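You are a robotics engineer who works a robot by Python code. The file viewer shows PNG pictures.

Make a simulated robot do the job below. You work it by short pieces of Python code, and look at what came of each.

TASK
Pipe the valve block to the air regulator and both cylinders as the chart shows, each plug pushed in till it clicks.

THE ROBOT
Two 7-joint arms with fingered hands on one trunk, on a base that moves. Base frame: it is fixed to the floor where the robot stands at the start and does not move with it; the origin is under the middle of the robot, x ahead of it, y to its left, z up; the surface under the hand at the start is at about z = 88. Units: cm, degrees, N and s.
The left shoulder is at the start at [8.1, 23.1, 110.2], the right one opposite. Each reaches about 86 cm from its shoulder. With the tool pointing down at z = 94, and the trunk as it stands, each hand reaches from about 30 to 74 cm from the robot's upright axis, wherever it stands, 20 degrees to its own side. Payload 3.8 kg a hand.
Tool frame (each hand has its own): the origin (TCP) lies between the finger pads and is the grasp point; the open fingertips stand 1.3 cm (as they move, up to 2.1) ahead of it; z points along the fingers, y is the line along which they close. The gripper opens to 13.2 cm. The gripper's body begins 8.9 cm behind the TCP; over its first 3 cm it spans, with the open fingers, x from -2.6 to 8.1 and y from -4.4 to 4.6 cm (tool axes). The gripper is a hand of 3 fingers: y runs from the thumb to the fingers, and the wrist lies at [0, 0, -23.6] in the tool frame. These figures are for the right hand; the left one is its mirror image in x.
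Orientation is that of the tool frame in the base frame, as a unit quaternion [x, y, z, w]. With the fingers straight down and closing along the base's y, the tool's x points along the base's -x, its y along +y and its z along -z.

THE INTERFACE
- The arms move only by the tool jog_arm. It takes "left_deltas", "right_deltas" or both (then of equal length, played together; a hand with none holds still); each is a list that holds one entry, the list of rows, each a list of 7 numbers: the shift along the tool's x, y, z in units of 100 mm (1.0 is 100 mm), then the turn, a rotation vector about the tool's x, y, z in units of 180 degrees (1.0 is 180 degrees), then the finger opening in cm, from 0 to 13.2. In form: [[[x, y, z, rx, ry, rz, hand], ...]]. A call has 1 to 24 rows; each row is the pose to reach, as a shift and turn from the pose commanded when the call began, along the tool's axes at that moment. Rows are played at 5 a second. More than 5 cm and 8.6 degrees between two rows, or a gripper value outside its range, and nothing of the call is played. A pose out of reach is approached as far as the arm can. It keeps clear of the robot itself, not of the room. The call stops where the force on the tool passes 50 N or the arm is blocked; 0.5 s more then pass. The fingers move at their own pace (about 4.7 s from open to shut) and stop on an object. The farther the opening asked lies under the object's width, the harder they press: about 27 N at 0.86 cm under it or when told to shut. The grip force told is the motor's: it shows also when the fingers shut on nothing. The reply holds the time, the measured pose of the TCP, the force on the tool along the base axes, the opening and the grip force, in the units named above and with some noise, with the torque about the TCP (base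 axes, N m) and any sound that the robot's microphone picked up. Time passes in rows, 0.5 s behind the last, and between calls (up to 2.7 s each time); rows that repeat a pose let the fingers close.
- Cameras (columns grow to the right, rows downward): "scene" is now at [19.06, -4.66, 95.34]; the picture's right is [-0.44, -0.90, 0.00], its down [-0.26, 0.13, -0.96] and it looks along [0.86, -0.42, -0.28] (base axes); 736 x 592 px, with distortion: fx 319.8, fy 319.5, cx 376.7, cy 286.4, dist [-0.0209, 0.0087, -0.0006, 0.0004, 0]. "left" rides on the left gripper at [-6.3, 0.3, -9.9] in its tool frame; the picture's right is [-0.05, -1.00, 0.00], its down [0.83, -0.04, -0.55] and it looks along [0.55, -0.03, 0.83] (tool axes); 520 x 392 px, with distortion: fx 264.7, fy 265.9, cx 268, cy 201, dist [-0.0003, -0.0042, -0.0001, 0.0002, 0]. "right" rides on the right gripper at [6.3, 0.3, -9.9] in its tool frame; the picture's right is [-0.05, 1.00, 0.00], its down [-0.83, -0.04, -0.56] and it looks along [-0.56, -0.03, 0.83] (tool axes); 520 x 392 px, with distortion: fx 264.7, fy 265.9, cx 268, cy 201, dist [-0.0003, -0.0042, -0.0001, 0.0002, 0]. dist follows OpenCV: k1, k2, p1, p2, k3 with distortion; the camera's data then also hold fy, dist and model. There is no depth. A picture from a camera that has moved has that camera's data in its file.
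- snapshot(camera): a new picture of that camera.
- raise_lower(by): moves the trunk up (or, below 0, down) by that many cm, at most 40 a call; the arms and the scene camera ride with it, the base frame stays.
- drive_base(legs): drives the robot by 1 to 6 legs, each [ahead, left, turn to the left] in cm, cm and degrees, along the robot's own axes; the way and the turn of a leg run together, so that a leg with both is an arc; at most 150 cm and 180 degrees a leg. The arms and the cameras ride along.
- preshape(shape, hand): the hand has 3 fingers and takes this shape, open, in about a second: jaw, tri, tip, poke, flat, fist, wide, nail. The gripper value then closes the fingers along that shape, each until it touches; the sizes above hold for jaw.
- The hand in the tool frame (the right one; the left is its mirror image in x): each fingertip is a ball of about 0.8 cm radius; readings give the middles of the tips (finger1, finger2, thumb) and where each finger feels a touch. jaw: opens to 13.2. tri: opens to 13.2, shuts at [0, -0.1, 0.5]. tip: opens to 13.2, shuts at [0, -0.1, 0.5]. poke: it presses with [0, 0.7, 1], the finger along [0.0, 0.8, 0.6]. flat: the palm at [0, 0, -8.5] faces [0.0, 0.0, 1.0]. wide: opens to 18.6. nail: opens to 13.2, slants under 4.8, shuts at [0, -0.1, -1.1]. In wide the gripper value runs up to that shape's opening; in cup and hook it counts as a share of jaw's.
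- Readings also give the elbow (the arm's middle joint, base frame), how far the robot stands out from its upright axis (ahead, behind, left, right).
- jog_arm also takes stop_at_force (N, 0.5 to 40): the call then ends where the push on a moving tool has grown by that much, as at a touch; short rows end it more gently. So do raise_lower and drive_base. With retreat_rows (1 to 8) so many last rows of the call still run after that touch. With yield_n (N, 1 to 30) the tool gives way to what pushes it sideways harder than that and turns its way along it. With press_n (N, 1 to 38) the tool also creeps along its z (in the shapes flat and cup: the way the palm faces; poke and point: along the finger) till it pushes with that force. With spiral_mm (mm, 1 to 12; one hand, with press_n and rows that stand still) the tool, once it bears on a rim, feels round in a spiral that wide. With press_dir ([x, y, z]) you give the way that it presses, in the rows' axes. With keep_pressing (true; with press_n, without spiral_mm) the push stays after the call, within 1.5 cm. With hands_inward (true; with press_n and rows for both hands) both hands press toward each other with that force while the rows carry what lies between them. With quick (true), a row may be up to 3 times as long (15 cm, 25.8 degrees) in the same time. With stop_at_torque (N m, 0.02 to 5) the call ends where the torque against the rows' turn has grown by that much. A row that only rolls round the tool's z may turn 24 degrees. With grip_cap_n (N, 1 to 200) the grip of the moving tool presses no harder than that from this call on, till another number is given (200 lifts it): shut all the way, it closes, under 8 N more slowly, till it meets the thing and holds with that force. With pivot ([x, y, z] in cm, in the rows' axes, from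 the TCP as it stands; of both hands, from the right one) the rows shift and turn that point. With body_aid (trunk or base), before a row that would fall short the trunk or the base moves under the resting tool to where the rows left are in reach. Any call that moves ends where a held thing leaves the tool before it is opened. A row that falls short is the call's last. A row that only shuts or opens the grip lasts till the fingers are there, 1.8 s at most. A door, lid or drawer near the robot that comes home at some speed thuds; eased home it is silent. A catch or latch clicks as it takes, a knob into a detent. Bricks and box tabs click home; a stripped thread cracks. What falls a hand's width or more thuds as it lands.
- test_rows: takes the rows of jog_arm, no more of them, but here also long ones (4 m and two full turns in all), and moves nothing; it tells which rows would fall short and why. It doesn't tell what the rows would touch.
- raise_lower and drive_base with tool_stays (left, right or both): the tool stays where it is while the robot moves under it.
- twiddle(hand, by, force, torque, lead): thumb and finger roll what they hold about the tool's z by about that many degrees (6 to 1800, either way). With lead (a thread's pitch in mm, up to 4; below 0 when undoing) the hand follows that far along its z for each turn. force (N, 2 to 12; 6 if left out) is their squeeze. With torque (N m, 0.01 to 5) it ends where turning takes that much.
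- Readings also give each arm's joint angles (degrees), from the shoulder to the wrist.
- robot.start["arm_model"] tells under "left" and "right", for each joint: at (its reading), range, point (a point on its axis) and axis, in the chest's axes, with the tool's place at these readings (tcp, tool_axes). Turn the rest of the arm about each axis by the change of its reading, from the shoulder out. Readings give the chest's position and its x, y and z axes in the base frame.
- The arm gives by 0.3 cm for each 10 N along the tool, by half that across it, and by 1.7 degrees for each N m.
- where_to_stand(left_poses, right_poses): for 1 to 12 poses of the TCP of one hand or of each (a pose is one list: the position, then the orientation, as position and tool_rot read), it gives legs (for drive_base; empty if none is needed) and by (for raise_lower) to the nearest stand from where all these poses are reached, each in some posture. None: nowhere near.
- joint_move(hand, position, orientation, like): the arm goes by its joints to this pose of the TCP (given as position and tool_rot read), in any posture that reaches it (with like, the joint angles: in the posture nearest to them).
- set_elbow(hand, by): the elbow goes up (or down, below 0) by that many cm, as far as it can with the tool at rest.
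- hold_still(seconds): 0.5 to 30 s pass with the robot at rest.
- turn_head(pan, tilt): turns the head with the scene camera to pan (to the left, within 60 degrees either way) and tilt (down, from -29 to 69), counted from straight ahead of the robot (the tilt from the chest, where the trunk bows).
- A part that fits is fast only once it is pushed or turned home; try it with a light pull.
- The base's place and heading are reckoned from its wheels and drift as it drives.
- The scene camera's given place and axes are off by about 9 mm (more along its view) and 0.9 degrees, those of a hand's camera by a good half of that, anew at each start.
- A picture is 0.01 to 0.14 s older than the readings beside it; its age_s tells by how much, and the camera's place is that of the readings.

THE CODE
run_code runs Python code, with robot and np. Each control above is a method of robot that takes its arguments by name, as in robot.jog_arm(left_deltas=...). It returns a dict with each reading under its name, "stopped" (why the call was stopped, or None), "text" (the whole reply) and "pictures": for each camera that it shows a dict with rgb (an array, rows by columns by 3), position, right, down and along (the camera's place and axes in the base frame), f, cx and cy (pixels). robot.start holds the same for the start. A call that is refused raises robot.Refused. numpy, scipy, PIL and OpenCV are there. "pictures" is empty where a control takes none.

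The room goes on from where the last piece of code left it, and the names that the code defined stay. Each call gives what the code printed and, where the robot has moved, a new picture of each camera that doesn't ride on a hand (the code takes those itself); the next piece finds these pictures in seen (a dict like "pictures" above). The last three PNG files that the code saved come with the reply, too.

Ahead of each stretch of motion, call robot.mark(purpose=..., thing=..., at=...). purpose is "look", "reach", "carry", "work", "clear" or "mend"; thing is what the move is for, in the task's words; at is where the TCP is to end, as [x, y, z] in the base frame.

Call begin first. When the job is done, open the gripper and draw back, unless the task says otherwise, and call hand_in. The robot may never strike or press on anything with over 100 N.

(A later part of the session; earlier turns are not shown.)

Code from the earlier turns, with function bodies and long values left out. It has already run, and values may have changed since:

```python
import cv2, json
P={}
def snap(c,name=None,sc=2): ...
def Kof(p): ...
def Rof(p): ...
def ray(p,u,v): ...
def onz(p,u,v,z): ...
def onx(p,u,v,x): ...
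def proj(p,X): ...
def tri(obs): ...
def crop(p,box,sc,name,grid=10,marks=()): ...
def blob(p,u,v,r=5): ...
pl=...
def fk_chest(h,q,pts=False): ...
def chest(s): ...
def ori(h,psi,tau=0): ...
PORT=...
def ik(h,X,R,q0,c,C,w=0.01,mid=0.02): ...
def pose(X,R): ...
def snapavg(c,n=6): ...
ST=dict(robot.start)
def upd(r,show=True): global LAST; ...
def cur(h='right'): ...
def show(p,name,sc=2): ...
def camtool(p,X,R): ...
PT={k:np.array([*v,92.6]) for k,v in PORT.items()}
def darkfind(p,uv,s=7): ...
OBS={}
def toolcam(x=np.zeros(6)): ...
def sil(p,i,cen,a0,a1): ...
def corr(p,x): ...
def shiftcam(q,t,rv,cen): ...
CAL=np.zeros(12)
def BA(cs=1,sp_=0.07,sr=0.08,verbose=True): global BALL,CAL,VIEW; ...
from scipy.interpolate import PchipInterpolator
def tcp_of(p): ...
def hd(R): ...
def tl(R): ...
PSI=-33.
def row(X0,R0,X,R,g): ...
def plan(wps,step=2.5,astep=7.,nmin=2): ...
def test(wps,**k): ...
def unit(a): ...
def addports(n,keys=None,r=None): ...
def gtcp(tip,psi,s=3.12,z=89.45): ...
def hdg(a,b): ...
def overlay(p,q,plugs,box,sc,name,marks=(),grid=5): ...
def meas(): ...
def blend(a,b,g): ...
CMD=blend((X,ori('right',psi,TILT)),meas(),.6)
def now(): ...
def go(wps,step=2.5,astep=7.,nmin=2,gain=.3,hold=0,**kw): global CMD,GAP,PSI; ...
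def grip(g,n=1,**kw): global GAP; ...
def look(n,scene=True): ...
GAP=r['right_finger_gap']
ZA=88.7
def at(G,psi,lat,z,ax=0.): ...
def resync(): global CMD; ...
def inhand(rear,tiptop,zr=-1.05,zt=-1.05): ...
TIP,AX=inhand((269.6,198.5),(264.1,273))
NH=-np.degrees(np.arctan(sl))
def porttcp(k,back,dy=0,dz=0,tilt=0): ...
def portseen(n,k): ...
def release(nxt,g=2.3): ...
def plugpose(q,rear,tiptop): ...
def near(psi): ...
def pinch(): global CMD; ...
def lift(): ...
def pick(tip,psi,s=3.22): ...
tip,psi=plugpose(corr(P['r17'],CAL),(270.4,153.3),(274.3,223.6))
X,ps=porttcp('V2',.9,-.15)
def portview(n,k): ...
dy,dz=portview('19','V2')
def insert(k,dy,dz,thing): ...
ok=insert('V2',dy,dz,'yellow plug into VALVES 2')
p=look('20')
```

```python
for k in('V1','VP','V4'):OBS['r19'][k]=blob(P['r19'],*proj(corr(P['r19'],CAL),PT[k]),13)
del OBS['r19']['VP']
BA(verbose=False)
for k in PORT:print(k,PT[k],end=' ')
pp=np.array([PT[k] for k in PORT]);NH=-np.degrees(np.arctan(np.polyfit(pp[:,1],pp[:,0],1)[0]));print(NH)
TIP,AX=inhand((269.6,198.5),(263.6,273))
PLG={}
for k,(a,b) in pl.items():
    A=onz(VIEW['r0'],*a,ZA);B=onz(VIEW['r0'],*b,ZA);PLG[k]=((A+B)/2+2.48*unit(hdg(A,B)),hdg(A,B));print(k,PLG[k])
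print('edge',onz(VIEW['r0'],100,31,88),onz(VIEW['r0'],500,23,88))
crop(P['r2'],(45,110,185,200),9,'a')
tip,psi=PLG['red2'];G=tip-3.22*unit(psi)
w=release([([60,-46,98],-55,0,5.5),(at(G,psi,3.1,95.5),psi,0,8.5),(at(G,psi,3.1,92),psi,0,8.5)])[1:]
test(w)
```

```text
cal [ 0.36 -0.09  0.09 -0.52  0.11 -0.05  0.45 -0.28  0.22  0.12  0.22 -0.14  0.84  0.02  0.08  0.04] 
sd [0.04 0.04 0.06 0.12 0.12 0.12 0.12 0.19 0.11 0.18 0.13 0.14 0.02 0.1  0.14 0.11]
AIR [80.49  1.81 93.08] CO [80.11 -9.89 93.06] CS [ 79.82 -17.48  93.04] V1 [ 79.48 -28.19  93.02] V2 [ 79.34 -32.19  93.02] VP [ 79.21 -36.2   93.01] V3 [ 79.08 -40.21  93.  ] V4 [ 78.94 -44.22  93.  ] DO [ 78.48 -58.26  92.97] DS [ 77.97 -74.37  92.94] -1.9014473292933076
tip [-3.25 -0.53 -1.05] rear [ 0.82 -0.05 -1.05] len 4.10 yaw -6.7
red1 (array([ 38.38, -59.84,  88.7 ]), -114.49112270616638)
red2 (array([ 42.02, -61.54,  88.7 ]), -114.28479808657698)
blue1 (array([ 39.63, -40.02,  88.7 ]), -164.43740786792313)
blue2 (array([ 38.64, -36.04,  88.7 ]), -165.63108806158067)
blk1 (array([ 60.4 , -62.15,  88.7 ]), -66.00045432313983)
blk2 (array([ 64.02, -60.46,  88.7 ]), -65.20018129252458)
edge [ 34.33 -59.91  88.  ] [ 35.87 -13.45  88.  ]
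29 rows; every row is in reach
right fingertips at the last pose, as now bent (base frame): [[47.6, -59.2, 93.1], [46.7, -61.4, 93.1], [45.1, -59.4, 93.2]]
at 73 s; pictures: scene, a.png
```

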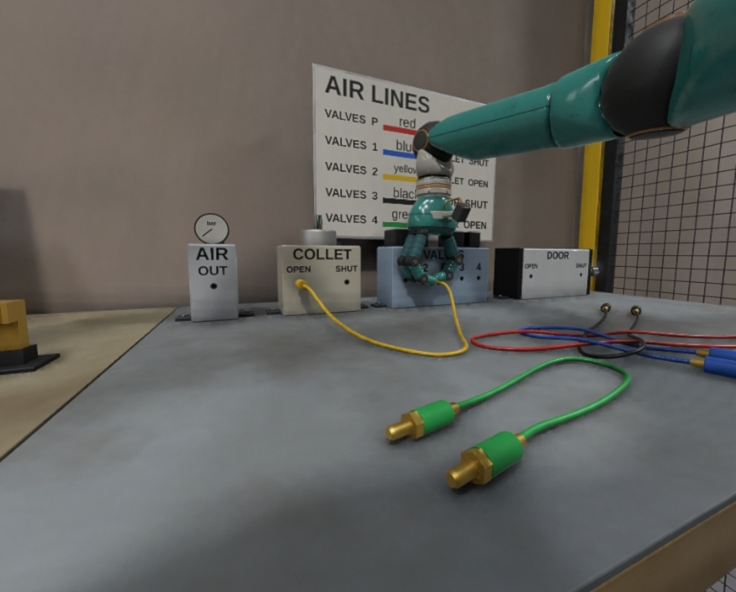

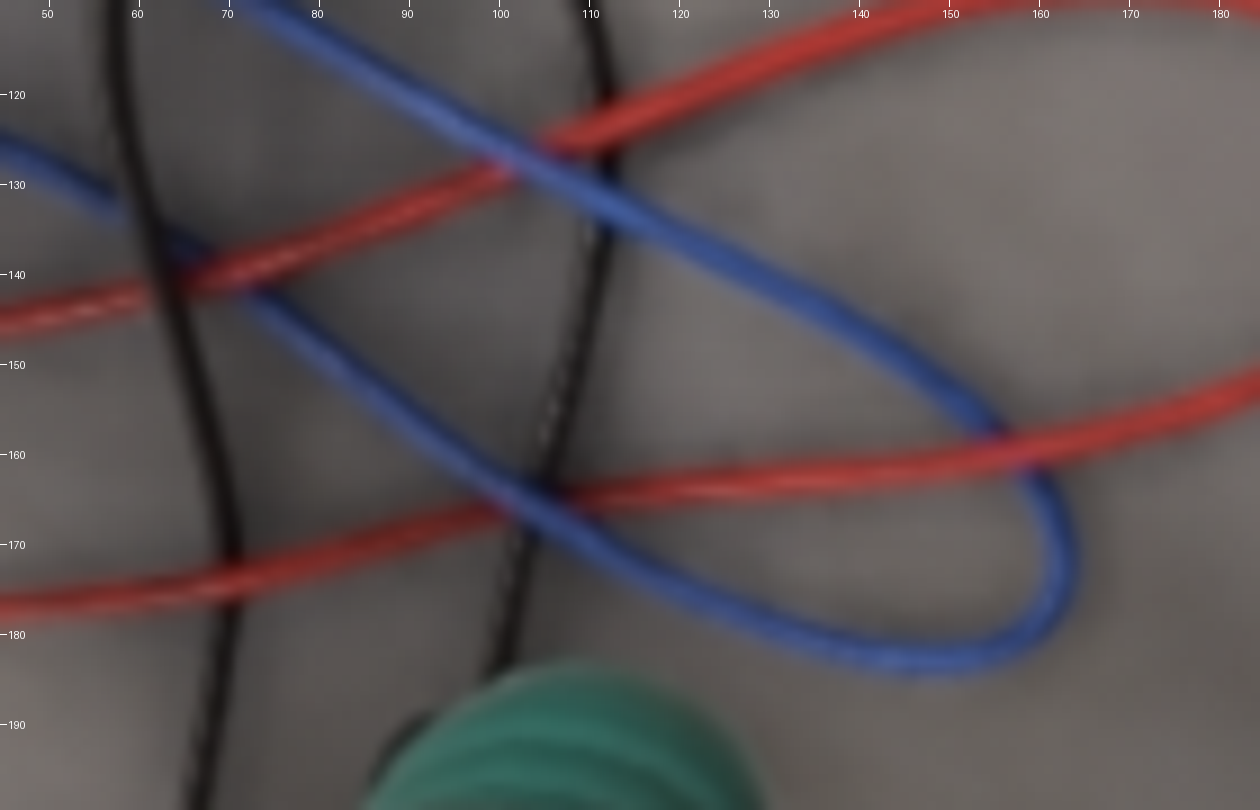

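```python
robot.mark(purpose='clear',thing='yellow plug in VALVES 2',at=(CMD[0]+[-2.5,0,3.5]).tolist())
grip(2.3)
robot.mark(purpose='reach',thing='red hose plug',at=at(G,psi,0,87.6).tolist())
go(w,step=2.5,astep=7.3)
p=look('21');show(p,'a')
q=corr(p,CAL);u,v=proj(q,G).astype(int);overlay(p,q,[(tip,unit(psi))],(u-70,v-45,u+50,v+65),7,'b')
```

```text
t 75.2 stop: None | pos [77.34, -31.99, 91.97] F [-0.1, -0.1, -0.3] M [-0.02, -0.02, -0.01] gap 2.32 0.1 q [112.0, 63.0, -76.0, 50.6, 96.0, -94.5, -81.4] {'right_mean force': [-0.01, -0.03, -0.24], "right joints allow a turn about the tool's z of": [250.0, -90.0], 'stops so far': 1}
  tips [[1.15, 1.98, -1.12], [-1.24, 2.0, -1.07], [-0.04, -2.09, -1.18]]
t 78.3 stop: None | pos [59.51, -46.46, 97.97] F [0.2, 0.0, 0.5] M [-0.02, 0.01, 0.0] gap 5.48 0.0 q [107.1, 102.8, -72.7, 85.3, 104.4, -97.3, -24.0] {"right joints allow a turn about the tool's z of": [190.0, -140.0], 'stops so far': 1}
t 81.1 stop: None | pos [46.28, -59.85, 92.13] F [0.0, -1.1, 0.1] M [-0.03, -0.01, -0.03] gap 8.27 0.0 q [101.2, 123.9, -88.6, 86.5, 110.2, -82.6, 8.8] {"right joints allow a turn about the tool's z of": [160.0, -180.0], 'stops so far': 1}
  at [ 46.25 -59.99  92.09] hd -114.33 tilt -0.17 roll -0.27 err [ 0.09 -0.11  0.09]
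at 81 s; pictures: scene, a.png, b.png
```

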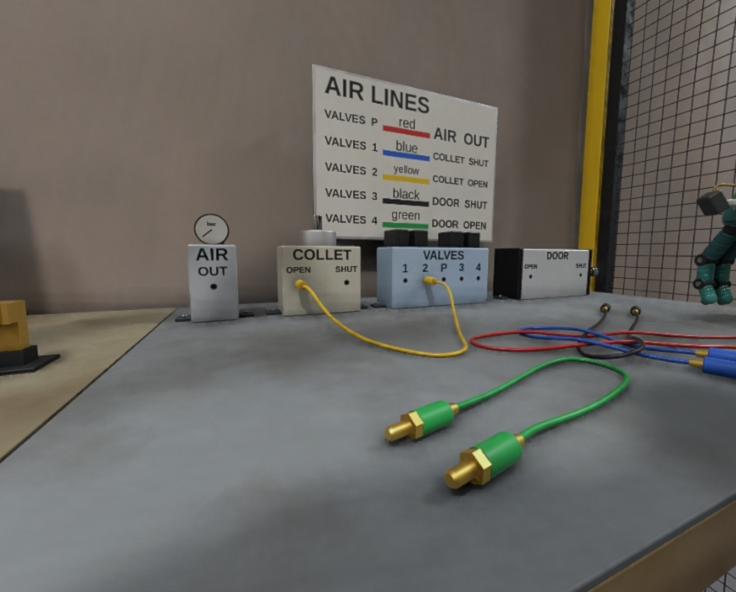

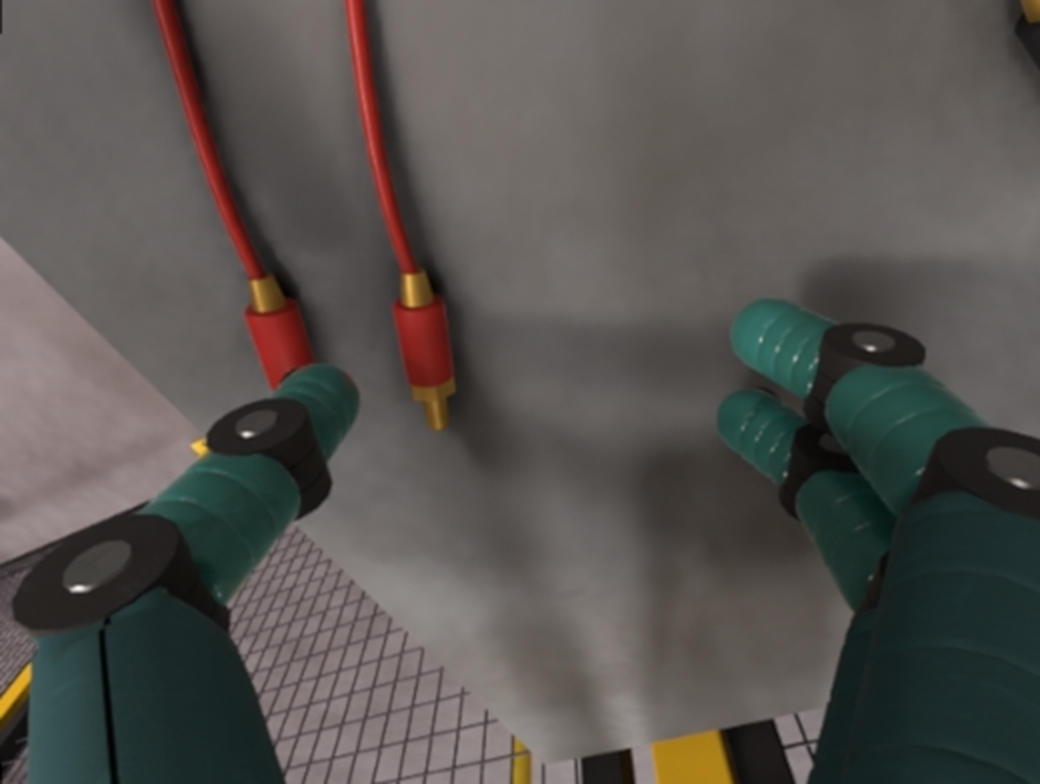

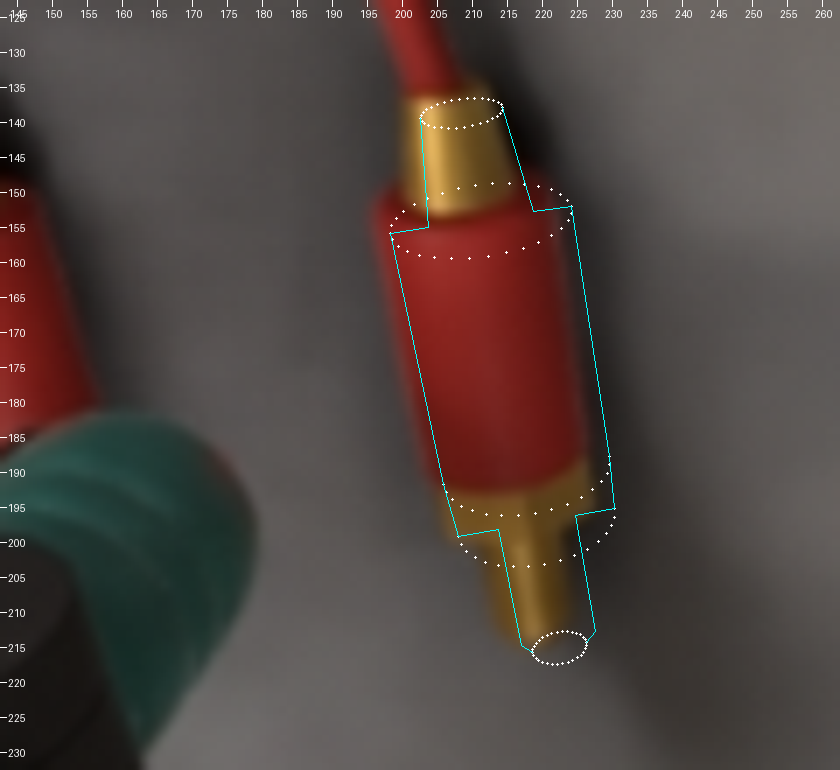

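```python
tip,psi=plugpose(q,(208.6,151),(218.5,214.5));G=tip-3.22*unit(psi)
def part(G,psi,side=1,end=.2):
    go([(at(G,psi,3.15*side,90.3),psi,0,8.5),(at(G,psi,3.05*side,89.5),psi,0,8.5),(at(G,psi,end*side,89.5),psi,0,8.5)],step=.7,stop_at_force=6)
    if not LAST['stopped']:
        go([(at(G,psi,.15,89.35),psi,0,4.6),(at(G,psi,.1,88.5),psi,0,2.4)],step=.7,stop_at_force=6)
part(G,psi,1,.25)
p=look('22',False);overlay(p,corr(p,CAL),[(tip,unit(psi))],(70,130,370,300),4,'a',grid=10)
```

```text
len 4.04 psi -115.2 tip [ 41.94 -61.29  88.7 ]
t 83.9 stop: None | pos [43.72, -58.36, 89.62] F [0.6, -0.1, -0.4] M [-0.01, 0.0, -0.01] gap 8.33 0.1 q [98.6, 128.5, -91.4, 95.3, 110.0, -76.4, 11.5] {"right joints allow a turn about the tool's z of": [160.0, -180.0], 'stops so far': 1}
  at [ 43.69 -58.49  89.59] hd -114.89 tilt 0.31 roll -0.27 err [ 0.15 -0.01  0.09]
t 89.6 stop: None | pos [43.51, -58.36, 88.53] F [-0.1, -1.1, 0.0] M [0.03, -0.02, 0.0] gap 2.54 6.0 q [98.1, 128.6, -93.0, 95.9, 110.4, -74.0, 11.1] {"right joints allow a turn about the tool's z of": [160.0, -180.0], 'stops so far': 1}
  at [ 43.46 -58.48  88.49] hd -114.95 tilt -0.04 roll -0.07 err [ 0.06 -0.06 -0.01]
at 90 s; pictures: scene, a.png
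```

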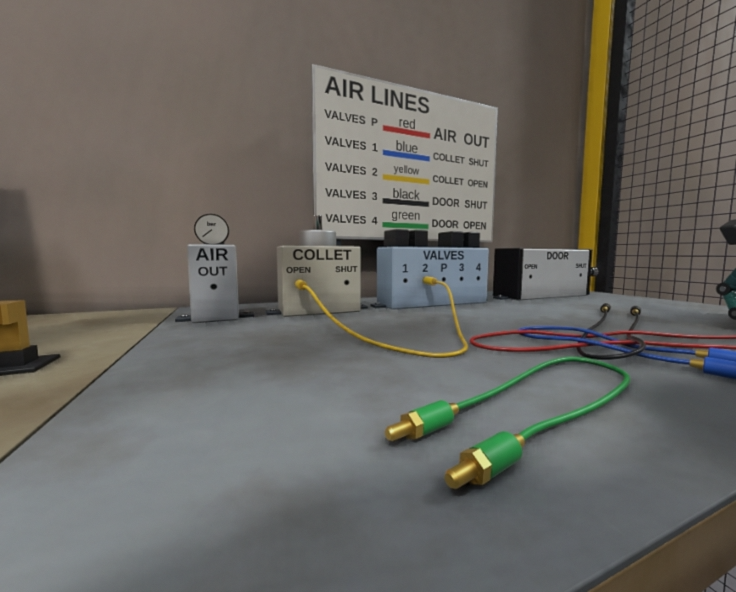

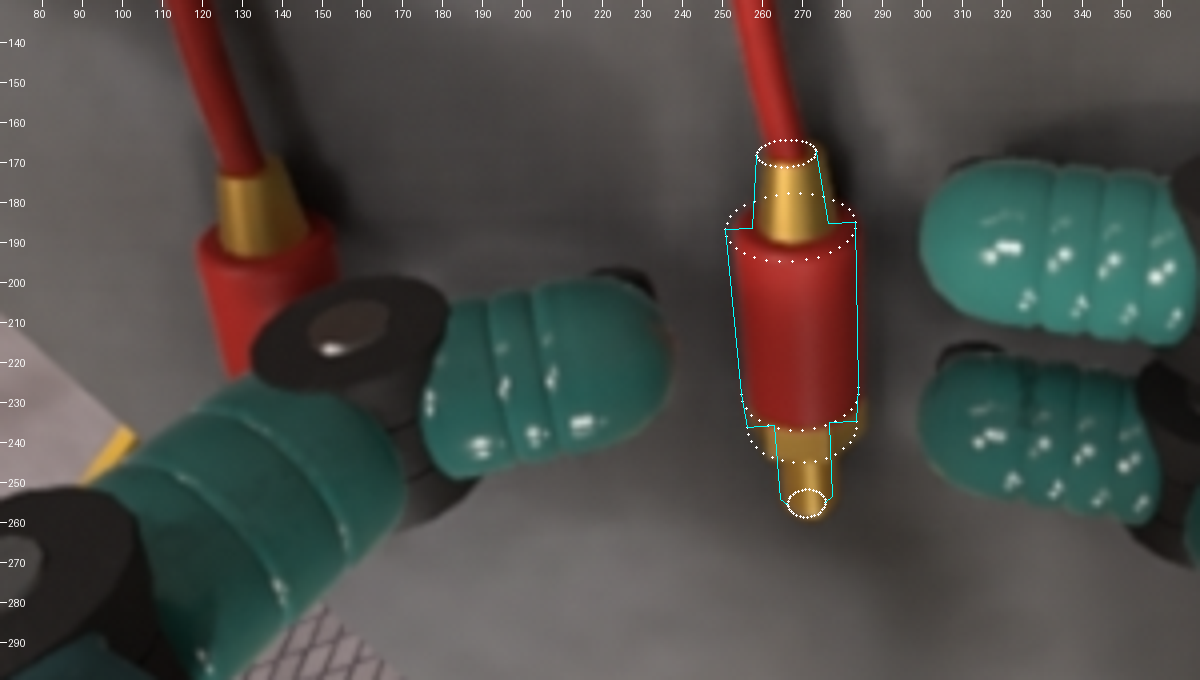

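```python
def pick(tip,psi,s=3.22):
    psi=near(psi);G=tip-s*unit(psi)
    w=[(at(G,psi,.1,89.0),psi,0,2.4),(at(G,psi,.1,87.6),psi,0,2.4)]
    go(w if CMD[0][2]>89.3 else w[1:],step=.6,stop_at_force=7)
    if meas()[0][2]>87.9: print('HIGH');return False
    pinch();return True
if pick(tip,psi):
    robot.mark(purpose='carry',thing='red plug to VALVES P',at=porttcp('VP',1)[0].tolist())
    lift()
p=look('23',False);overlay(p,toolcam(CAL),[(TIP,AX)],(220,165,320,285),7,'a')
```

```text
t 90.6 stop: None | pos [43.51, -58.29, 87.68] F [-0.1, 1.1, 2.0] M [-0.01, 0.02, 0.02] gap 2.45 0.0 q [97.6, 128.2, -93.9, 96.1, 110.4, -72.4, 11.3] {'right_touch': [[1.21, 1.68, -0.32], [-1.22, 1.74, -0.31], [0.04, -2.1, -0.3]], "right joints allow a turn about the tool's z of": [160.0, -180.0], 'stops so far': 1}
  at [ 43.46 -58.4   87.64] hd -114.93 tilt -0.00 roll 0.04 err [0.06 0.01 0.04]
t 92.3 stop: None | pos [43.54, -58.28, 87.64] F [1.0, -1.0, 2.4] M [-0.01, -0.03, 0.02] gap 1.06 4.5 q [97.6, 128.1, -93.9, 96.2, 110.4, -72.3, 11.3] {'right_mean force': [0.75, -0.56, 2.4], 'right_touch': [[0.91, 0.91, -0.83], [-1.14, 0.79, -0.97], [-0.06, -0.71, -1.14]], "right joints allow a turn about the tool's z of": [160.0, -180.0], 'stops so far': 1}
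  tips [[1.26, 1.27, -1.14], [-1.14, 1.25, -1.22], [-0.05, -1.31, -1.26]]
t 93.4 stop: None | pos [43.58, -58.23, 88.46] F [0.0, 0.3, 0.4] M [0.01, 0.02, 0.0] gap 0.88 3.2 q [97.6, 128.5, -92.6, 96.0, 110.5, -73.8, 11.8] {'right_touch': [[0.66, 0.62, -1.0], [-1.03, 0.53, -1.11], [-0.09, -0.77, -1.06]], "right joints allow a turn about the tool's z of": [160.0, -180.0], 'stops so far': 1}
  at [ 43.51 -58.29  88.51] hd -115.39 tilt -0.04 roll -0.05 err [ 0.09  0.12 -0.01]
t 94.6 stop: None | pos [43.43, -58.32, 89.66] F [0.4, 1.0, -0.4] M [-0.01, -0.01, -0.02] gap 0.71 13.7 q [97.8, 129.0, -90.9, 95.6, 110.7, -75.9, 11.6] {'right_touch': [[0.94, 0.5, -1.1], [-1.13, 0.45, -1.15], [-0.1, -0.66, -1.06]], "right joints allow a turn about the tool's z of": [160.0, -180.0], 'stops so far': 1}
  at [ 43.42 -58.41  89.66] hd -115.43 tilt 0.00 roll -0.05 err [-0.03 -0.03 -0.05]
at 95 s; pictures: scene, a.png
```

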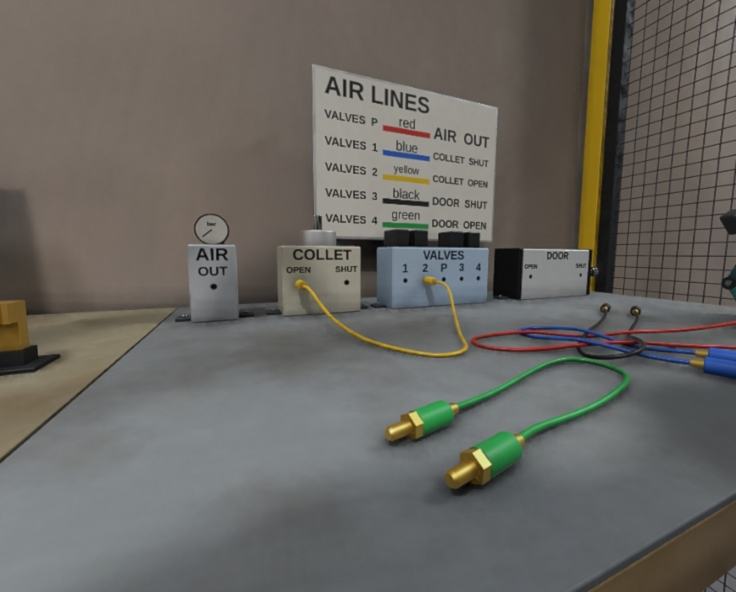

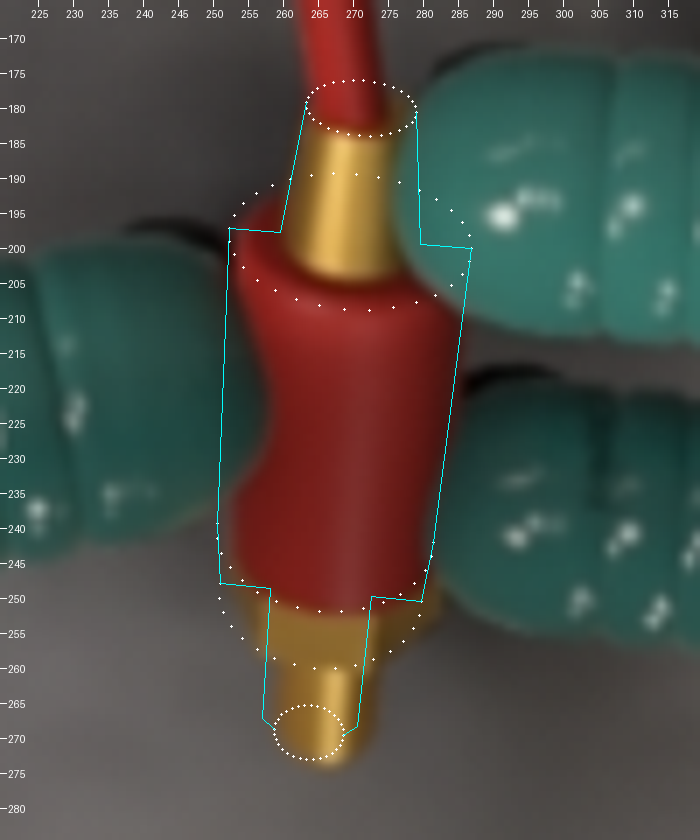

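```python
TIP,AX=inhand((269.8,200),(265.5,274))
def O(ps,ta=0,ro=0): return ori('right',ps,ta)@cv2.Rodrigues(np.radians([-ro,0.,0.]))[0]
def rl(R): return np.degrees(np.arctan2(R[2,1],-R[2,2]))
def plan(wps,step=2.5,astep=7.,nmin=2):
    X0,R0=CMD;ps=near(hd(R0))
    W=np.array([[*X0,ps,tl(R0),GAP,rl(R0)]]+[[*w[0],w[1],w[2],w[3],w[4] if len(w)>4 else 0] for w in wps],float)
    D=np.diff(W,axis=0);ang=lambda D:np.linalg.norm(D[:,[3,4,6]],axis=1)
    T=np.maximum.reduce([np.linalg.norm(D[:,:3],axis=1)/step,ang(D)/astep,np.abs(D[:,5])/.56,np.full(len(D),.5)])
    T=np.r_[0,np.cumsum(T)];F=PchipInterpolator(T,W);n=max(nmin,int(np.ceil(T[-1]))+1)
    while True:
        v=np.minimum(1,np.minimum(np.arange(1,n+1),np.arange(n,0,-1))/2.5);t=np.cumsum(v)/v.sum()*T[-1]
        Q=F(t);d=np.diff(np.vstack([W[0],Q]),axis=0)
        if np.linalg.norm(d[:,:3],axis=1).max()<min(4.7,step*1.4) and ang(d).max()<8.2:return Q
        n+=1
def QR(q): return O(q[3],q[4],q[6])
def test(wps,**k):
    Q=plan(wps,**k);i=np.unique(np.linspace(0,len(Q)-1,min(24,len(Q))).round().astype(int))
    print(len(Q),'rows;',robot.test_rows(right_deltas=[[row(*CMD,q[:3],QR(q),float(np.clip(q[5],0,13.2))) for q in Q[i]]])['text'].split('right fingertips at')[0])
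def go(wps,step=2.5,astep=7.,nmin=2,gain=.3,hold=0,mid=None,**kw):
    global GAP,PSI,CMD
    Q=plan(wps,step,astep,nmin)
    if hold:Q=np.vstack([Q]+[Q[-1]]*hold)
    parts=np.array_split(Q,int(np.ceil(len(Q)/24)))
    for j,pt in enumerate(parts):
        r=upd(robot.jog_arm(right_deltas=[[row(*CMD,q[:3],QR(q),float(np.clip(q[5],0,13.2))) for q in pt]],**kw))
        q=pt[-1];GAP=float(np.clip(q[5],0,13.2));PSI=float(q[3]);CMD=(q[:3].copy(),QR(q))
        if r['stopped'] or np.linalg.norm(cur()[0]-q[:3])>1.2:break
        if mid and j<len(parts)-1:look(mid+'m%d'%j)
    X,R=M=meas();e=X-Q[-1][:3]
    CMD=blend(CMD,M,1 if (r['stopped'] or np.linalg.norm(e)>1) else gain)
    print('  at',X,'hd %.2f tilt %.2f roll %.2f'%(hd(R),tl(R),rl(R)),'err',e)
    return r
def upd(r,show=True):
    global LAST;LAST=r
    ST.update({k:v for k,v in r.items() if k!='pictures'})
    known=('left_','right_position','right_tool_rot','right_wrist_force','right_moment','right_finger_gap','right_grasp_force','right_shape','right_elbow','trunk travel','stands out','chest','head pan','robot x','time','text','pictures','stopped','right_joint','right_fingertips','right joints allow','stops so far')
    if show:print('t',r.get('time'),'stop:',r['stopped'],'| F',r['right_wrist_force'],'gap',r['right_finger_gap'],r['right_grasp_force'],'q',np.round(r['right_joint angles']).astype(int),{k:v for k,v in r.items() if not k.startswith(known)})
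    return r
ROLL=20
def pw(k,back,dy=0,dz=0,g=0):
    ps=NH-np.degrees(np.arctan2(AX[1],-AX[0]));R=cv2.Rodrigues(unit(NH)*np.radians(ROLL))[0]@O(ps)
    return (PT[k]-back*unit(NH)+dy*unit(NH+90)+[0,0,dz]-R@TIP,hd(R),tl(R),g,rl(R))
def insert(k,dy,dz,thing):
    f=lambda b:pw(k,b,dy,dz)
    robot.mark(purpose='work',thing=thing,at=f(-1.3)[0].tolist())
    r=go([f(.4),f(-.6)],step=.25,stop_at_force=6,gain=0)
    if r['stopped'] or r['right_wrist_force'][0]<-6:return False
    r=go([f(-1.6)],step=.17,stop_at_force=16,gain=0)
    if 'heard' not in r:return False
    r=go([f(-.98)],step=.2,gain=0,hold=1);return True
w=[([46,-56,95],-105,0,0),([56,-52,98],-70,0,0),([66,-43,97],-28,0,0,8),pw('VP',3.5,-.6,.6),pw('VP',.9,-.1)]
print(w[-1]);test(w)
go(w,step=2.2,astep=6.5,mid='24')
dy,dz=portview('24','VP');show(P['r24'],'b')
```

```text
tip [-3.33 -0.44 -1.05] rear [ 0.75 -0.04 -1.05] len 4.10 yaw -5.6
(array([ 74.97, -35.69,  92.06]), np.float64(3.3164336447337672), np.float64(1.8958371202308382), 0, np.float64(19.913606233651745))
24 rows; every row is in reach

t 99.8 stop: None | F [-0.2, -0.7, -0.5] gap 0.68 14.7 q [105  70 -70  44 113 -94 -94] {'right_touch': [[0.95, 0.48, -0.99], [-1.14, 0.52, -1.04], [-0.1, -0.73, -1.06]]}
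  at [ 74.93 -35.54  92.17] hd 3.30 tilt 1.86 roll 19.88 err [-0.04  0.15  0.11]
port px [263.85 282.41] pred [264.94 281.59] dy -0.10 dz 0.01
at 102 s; pictures: scene, a.png, b.png
```

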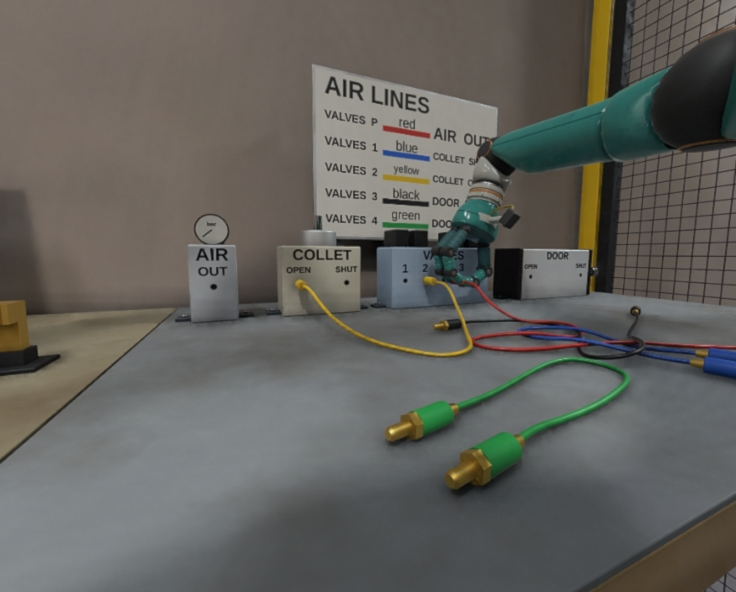

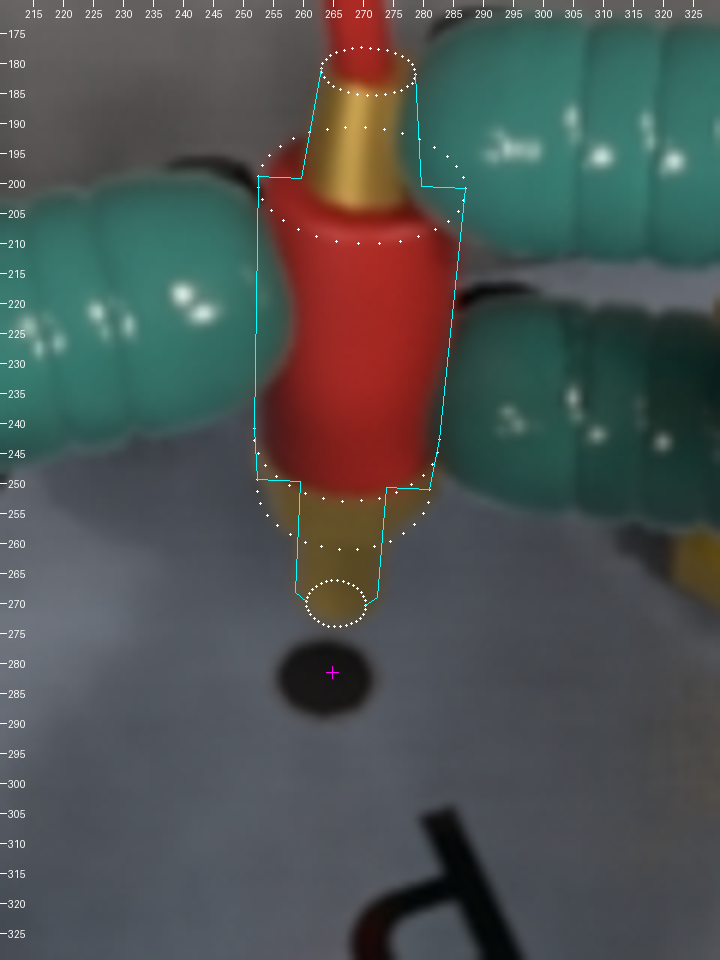

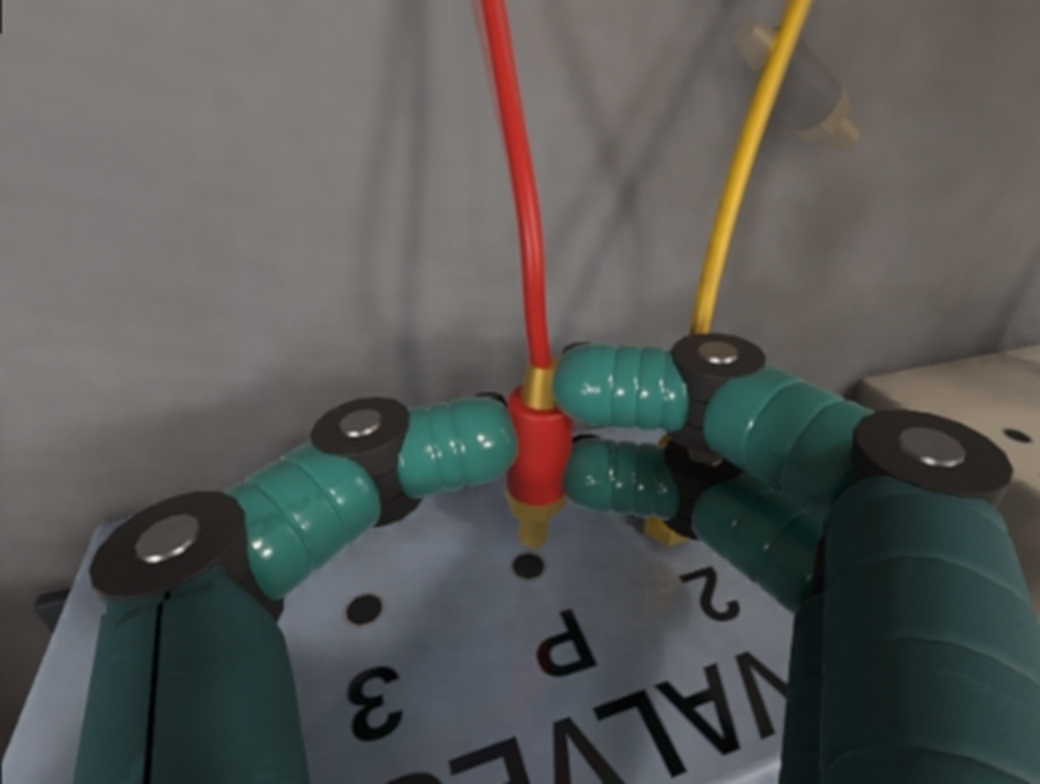

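```python
dy,dz=portview('24','VP');show(P['r24'],'a');crop(P['s24'],(400,270,680,380),5,'b')
```

```text
port px [263.84 282.38] pred [264.94 281.59] dy -0.10 dz 0.01
at 102 s; pictures: a.png, b.png
```

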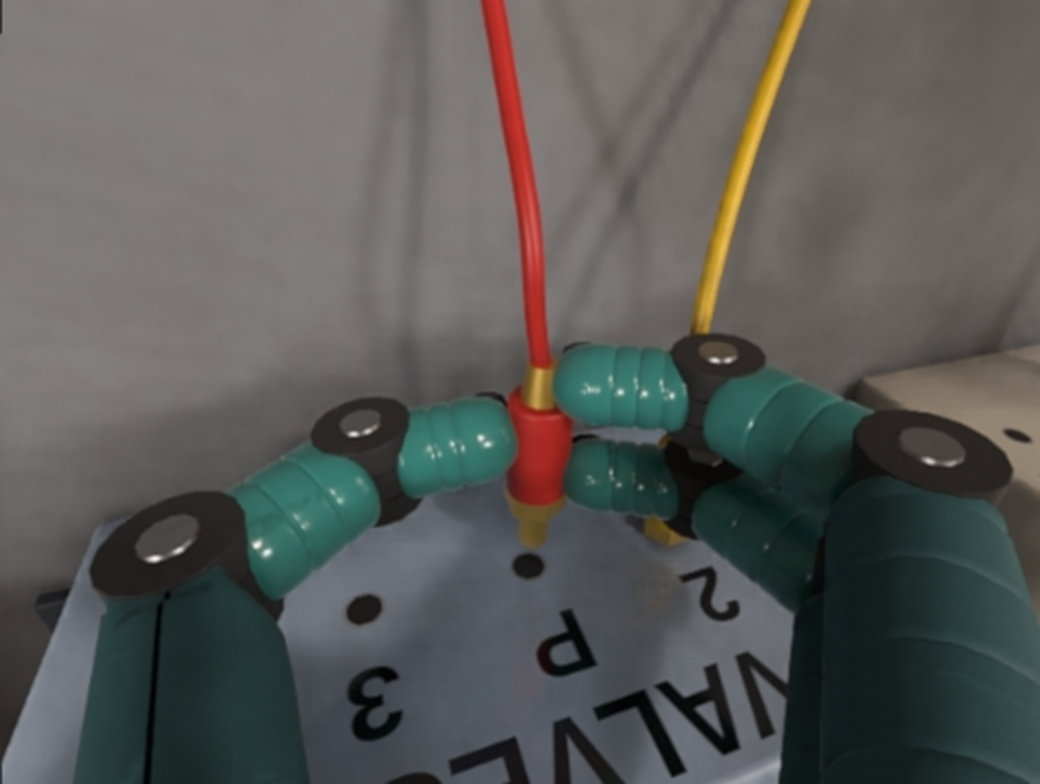

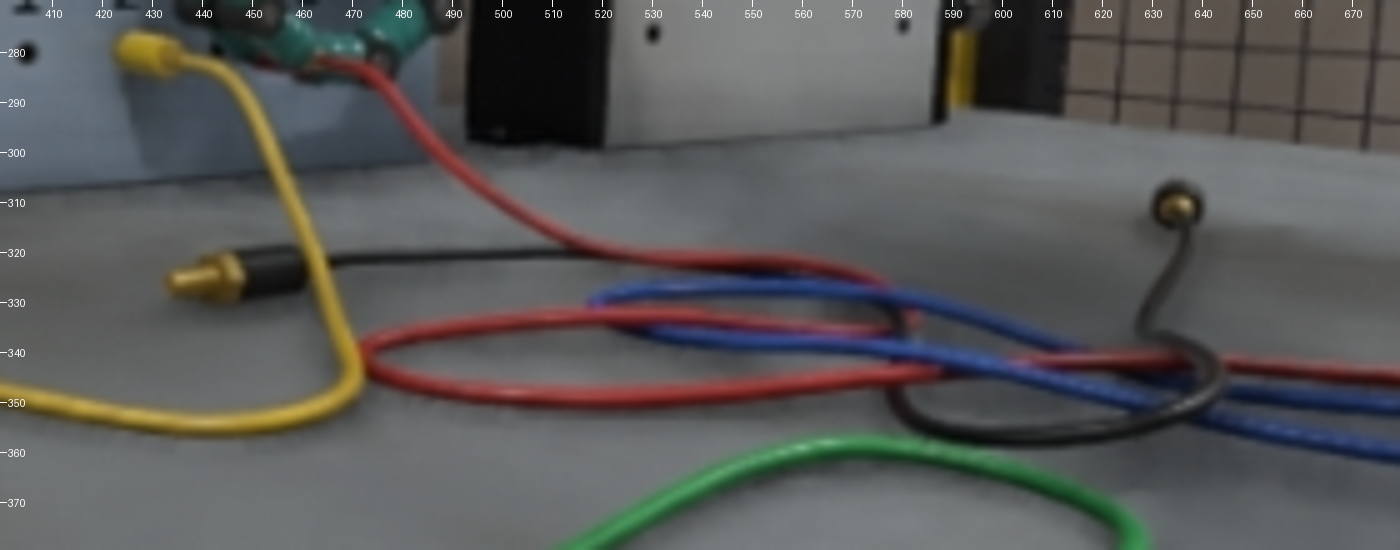

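```python
ok=insert('VP',dy,dz,'red plug into VALVES P');print(ok)
p=look('25');overlay(p,toolcam(CAL),[(TIP,AX)],(210,170,400,300),5,'a');crop(P['s25'],(400,270,680,380),4,'b')
```

```text
t 103.6 stop: None | F [-4.8, 1.0, 0.1] gap 0.65 20.6 q [107  64 -71  32 111 -97 -99] {'right_touch': [[0.92, 0.46, -0.97], [-1.06, 0.61, -1.1], [-0.07, -0.66, -1.17]]}
  at [ 76.34 -35.66  92.1 ] hd 3.20 tilt 1.79 roll 19.76 err [-0.13  0.08  0.03]
t 106.0 stop: None | F [-10.7, 1.9, -1.0] gap 0.56 20.2 q [ 110   58  -72   19  109  -99 -105] {'right_touch': [[0.89, 0.6, -1.05], [-1.08, 0.59, -0.96], [0.0, -0.69, -1.11]], 'heard': 'snap'}
  at [ 77.17 -35.75  92.23] hd 3.32 tilt 1.74 roll 19.73 err [-0.3   0.02  0.16]
t 107.4 stop: None | F [8.2, -0.5, -0.8] gap 0.56 20.0 q [ 109   61  -71   26  110  -98 -102] {'right_touch': [[1.07, 0.53, -1.02], [-1.06, 0.44, -1.0], [-0.05, -0.68, -0.98]]}
  at [ 77.1  -35.66  92.11] hd 3.19 tilt 2.06 roll 19.78 err [0.25 0.09 0.04]
True
at 107 s; pictures: scene, a.png, b.png
```

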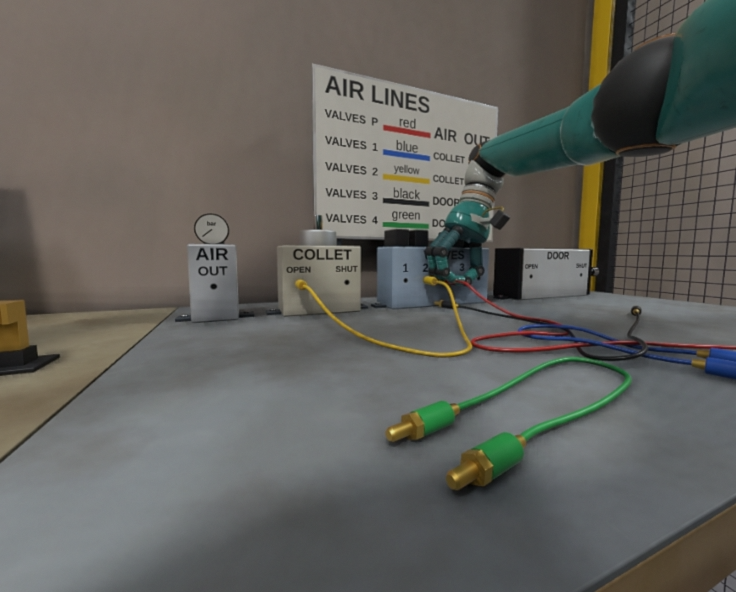

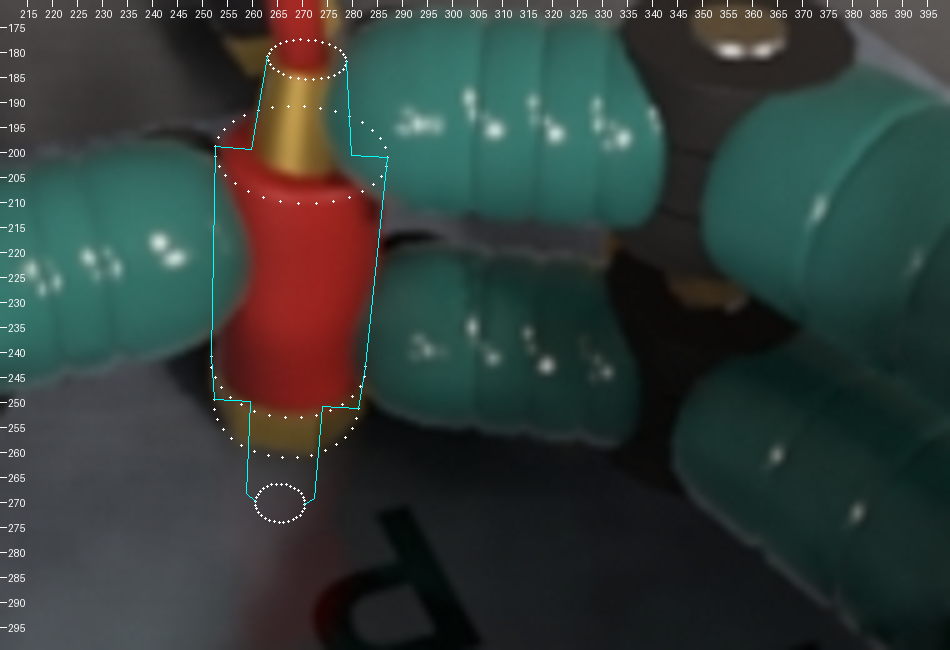

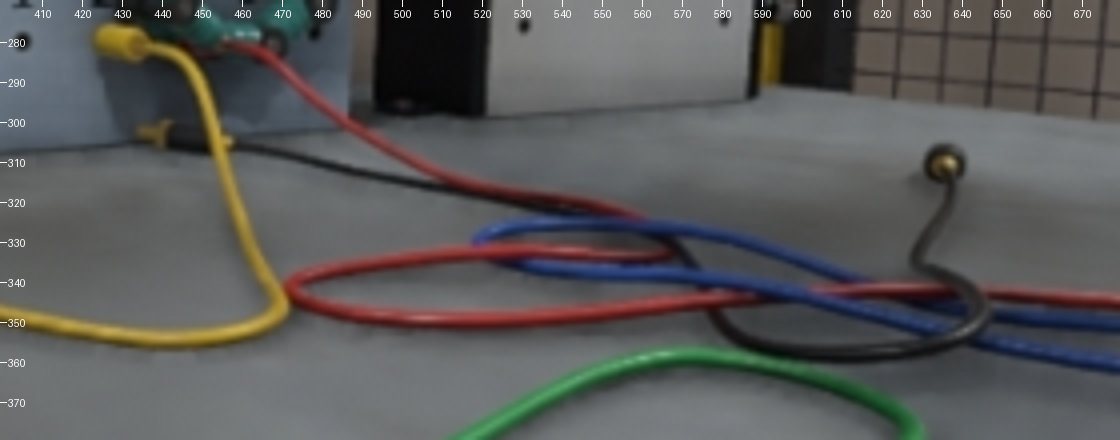

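```python
p=look('26');show(p,'a');crop(P['s26'],(400,270,680,380),4,'b')
```

```text
at 107 s; pictures: a.png, b.png
```

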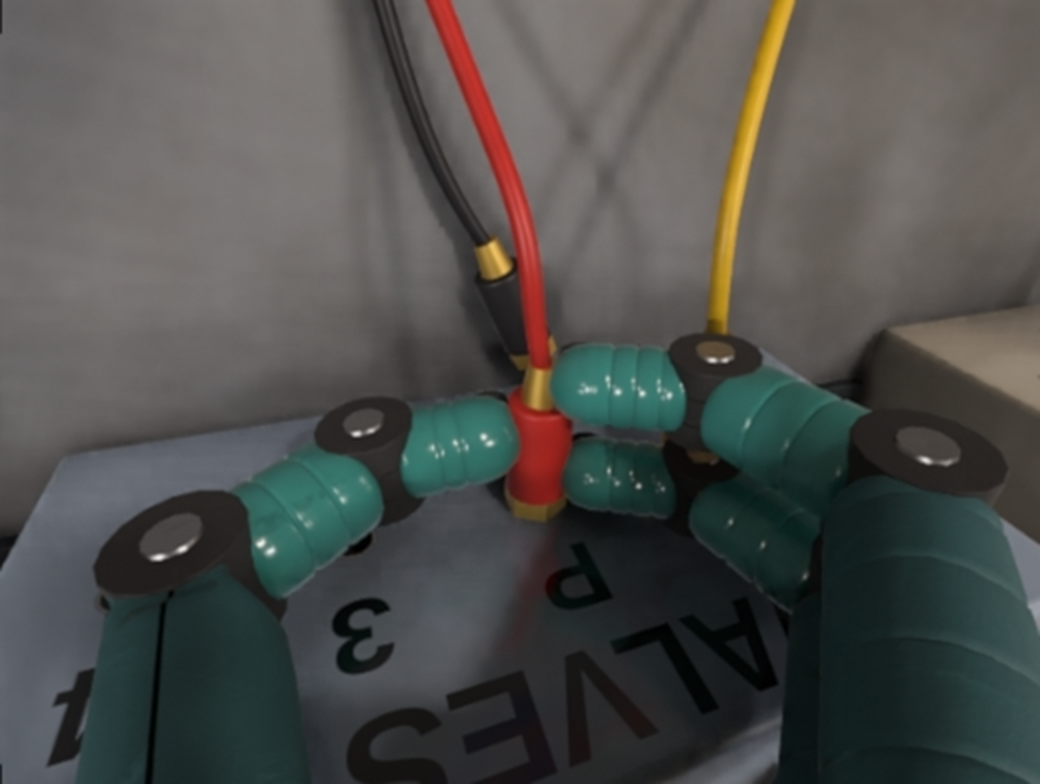

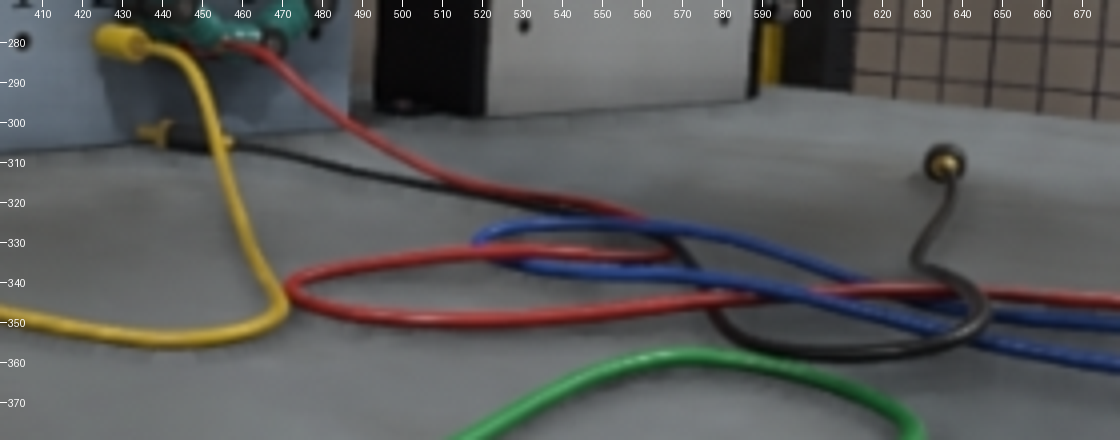

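```python
def away(g=2.2):
    X,R=CMD;N=unit(NH);ro=rl(R);ta=tl(R)
    return [(X-.5*N-1.7*R[:,2],PSI,ta,g,ro),(X-2.5*N-4*R[:,2],PSI,ta,g,ro*.8)]
def letgo(thing,g=2.2):
    robot.mark(purpose='clear',thing=thing,at=away()[-1][0].tolist());grip(g)
tip,psi=PLG['blk1'];G=tip-3.22*unit(psi)
w=away()+[(at(G,psi,0,95.5,-2),psi+5,0,2.5),(at(G,psi,0,90.5),psi,0,2.5)]
test(w)
letgo('red plug in VALVES P')
robot.mark(purpose='reach',thing='black hose plug',at=at(G,psi,0,87.6).tolist())
go(w,step=2.2)
def over(n,tip,psi,full=True):
    p=look(n);q=corr(p,CAL);u,v=proj(q,tip-2.5*unit(psi)).astype(int)
    if full:show(p,'a')
    overlay(p,q,[(tip,unit(psi))],(u-55,v-65,u+55,v+55),7,'b');return q
q=over('27',tip,psi)
```

```text
21 rows; every row is in reach

t 109.0 stop: None | F [-0.2, 0.4, 0.3] gap 2.29 0.0 q [ 109   61  -71   26  110  -98 -102] {'right_mean force': [1.89, -0.47, -0.18]}
  tips [[1.21, 1.9, -1.06], [-1.23, 1.92, -1.09], [-0.07, -1.96, -1.22]]
t 113.0 stop: None | F [0.3, 0.2, -0.2] gap 2.45 0.1 q [ 97 100 -79  62 107 -87 -39] {}
  at [ 59.22 -59.19  90.65] hd -66.14 tilt 0.01 roll 0.05 err [0.13 0.02 0.15]
at 113 s; pictures: scene, a.png, b.png
```

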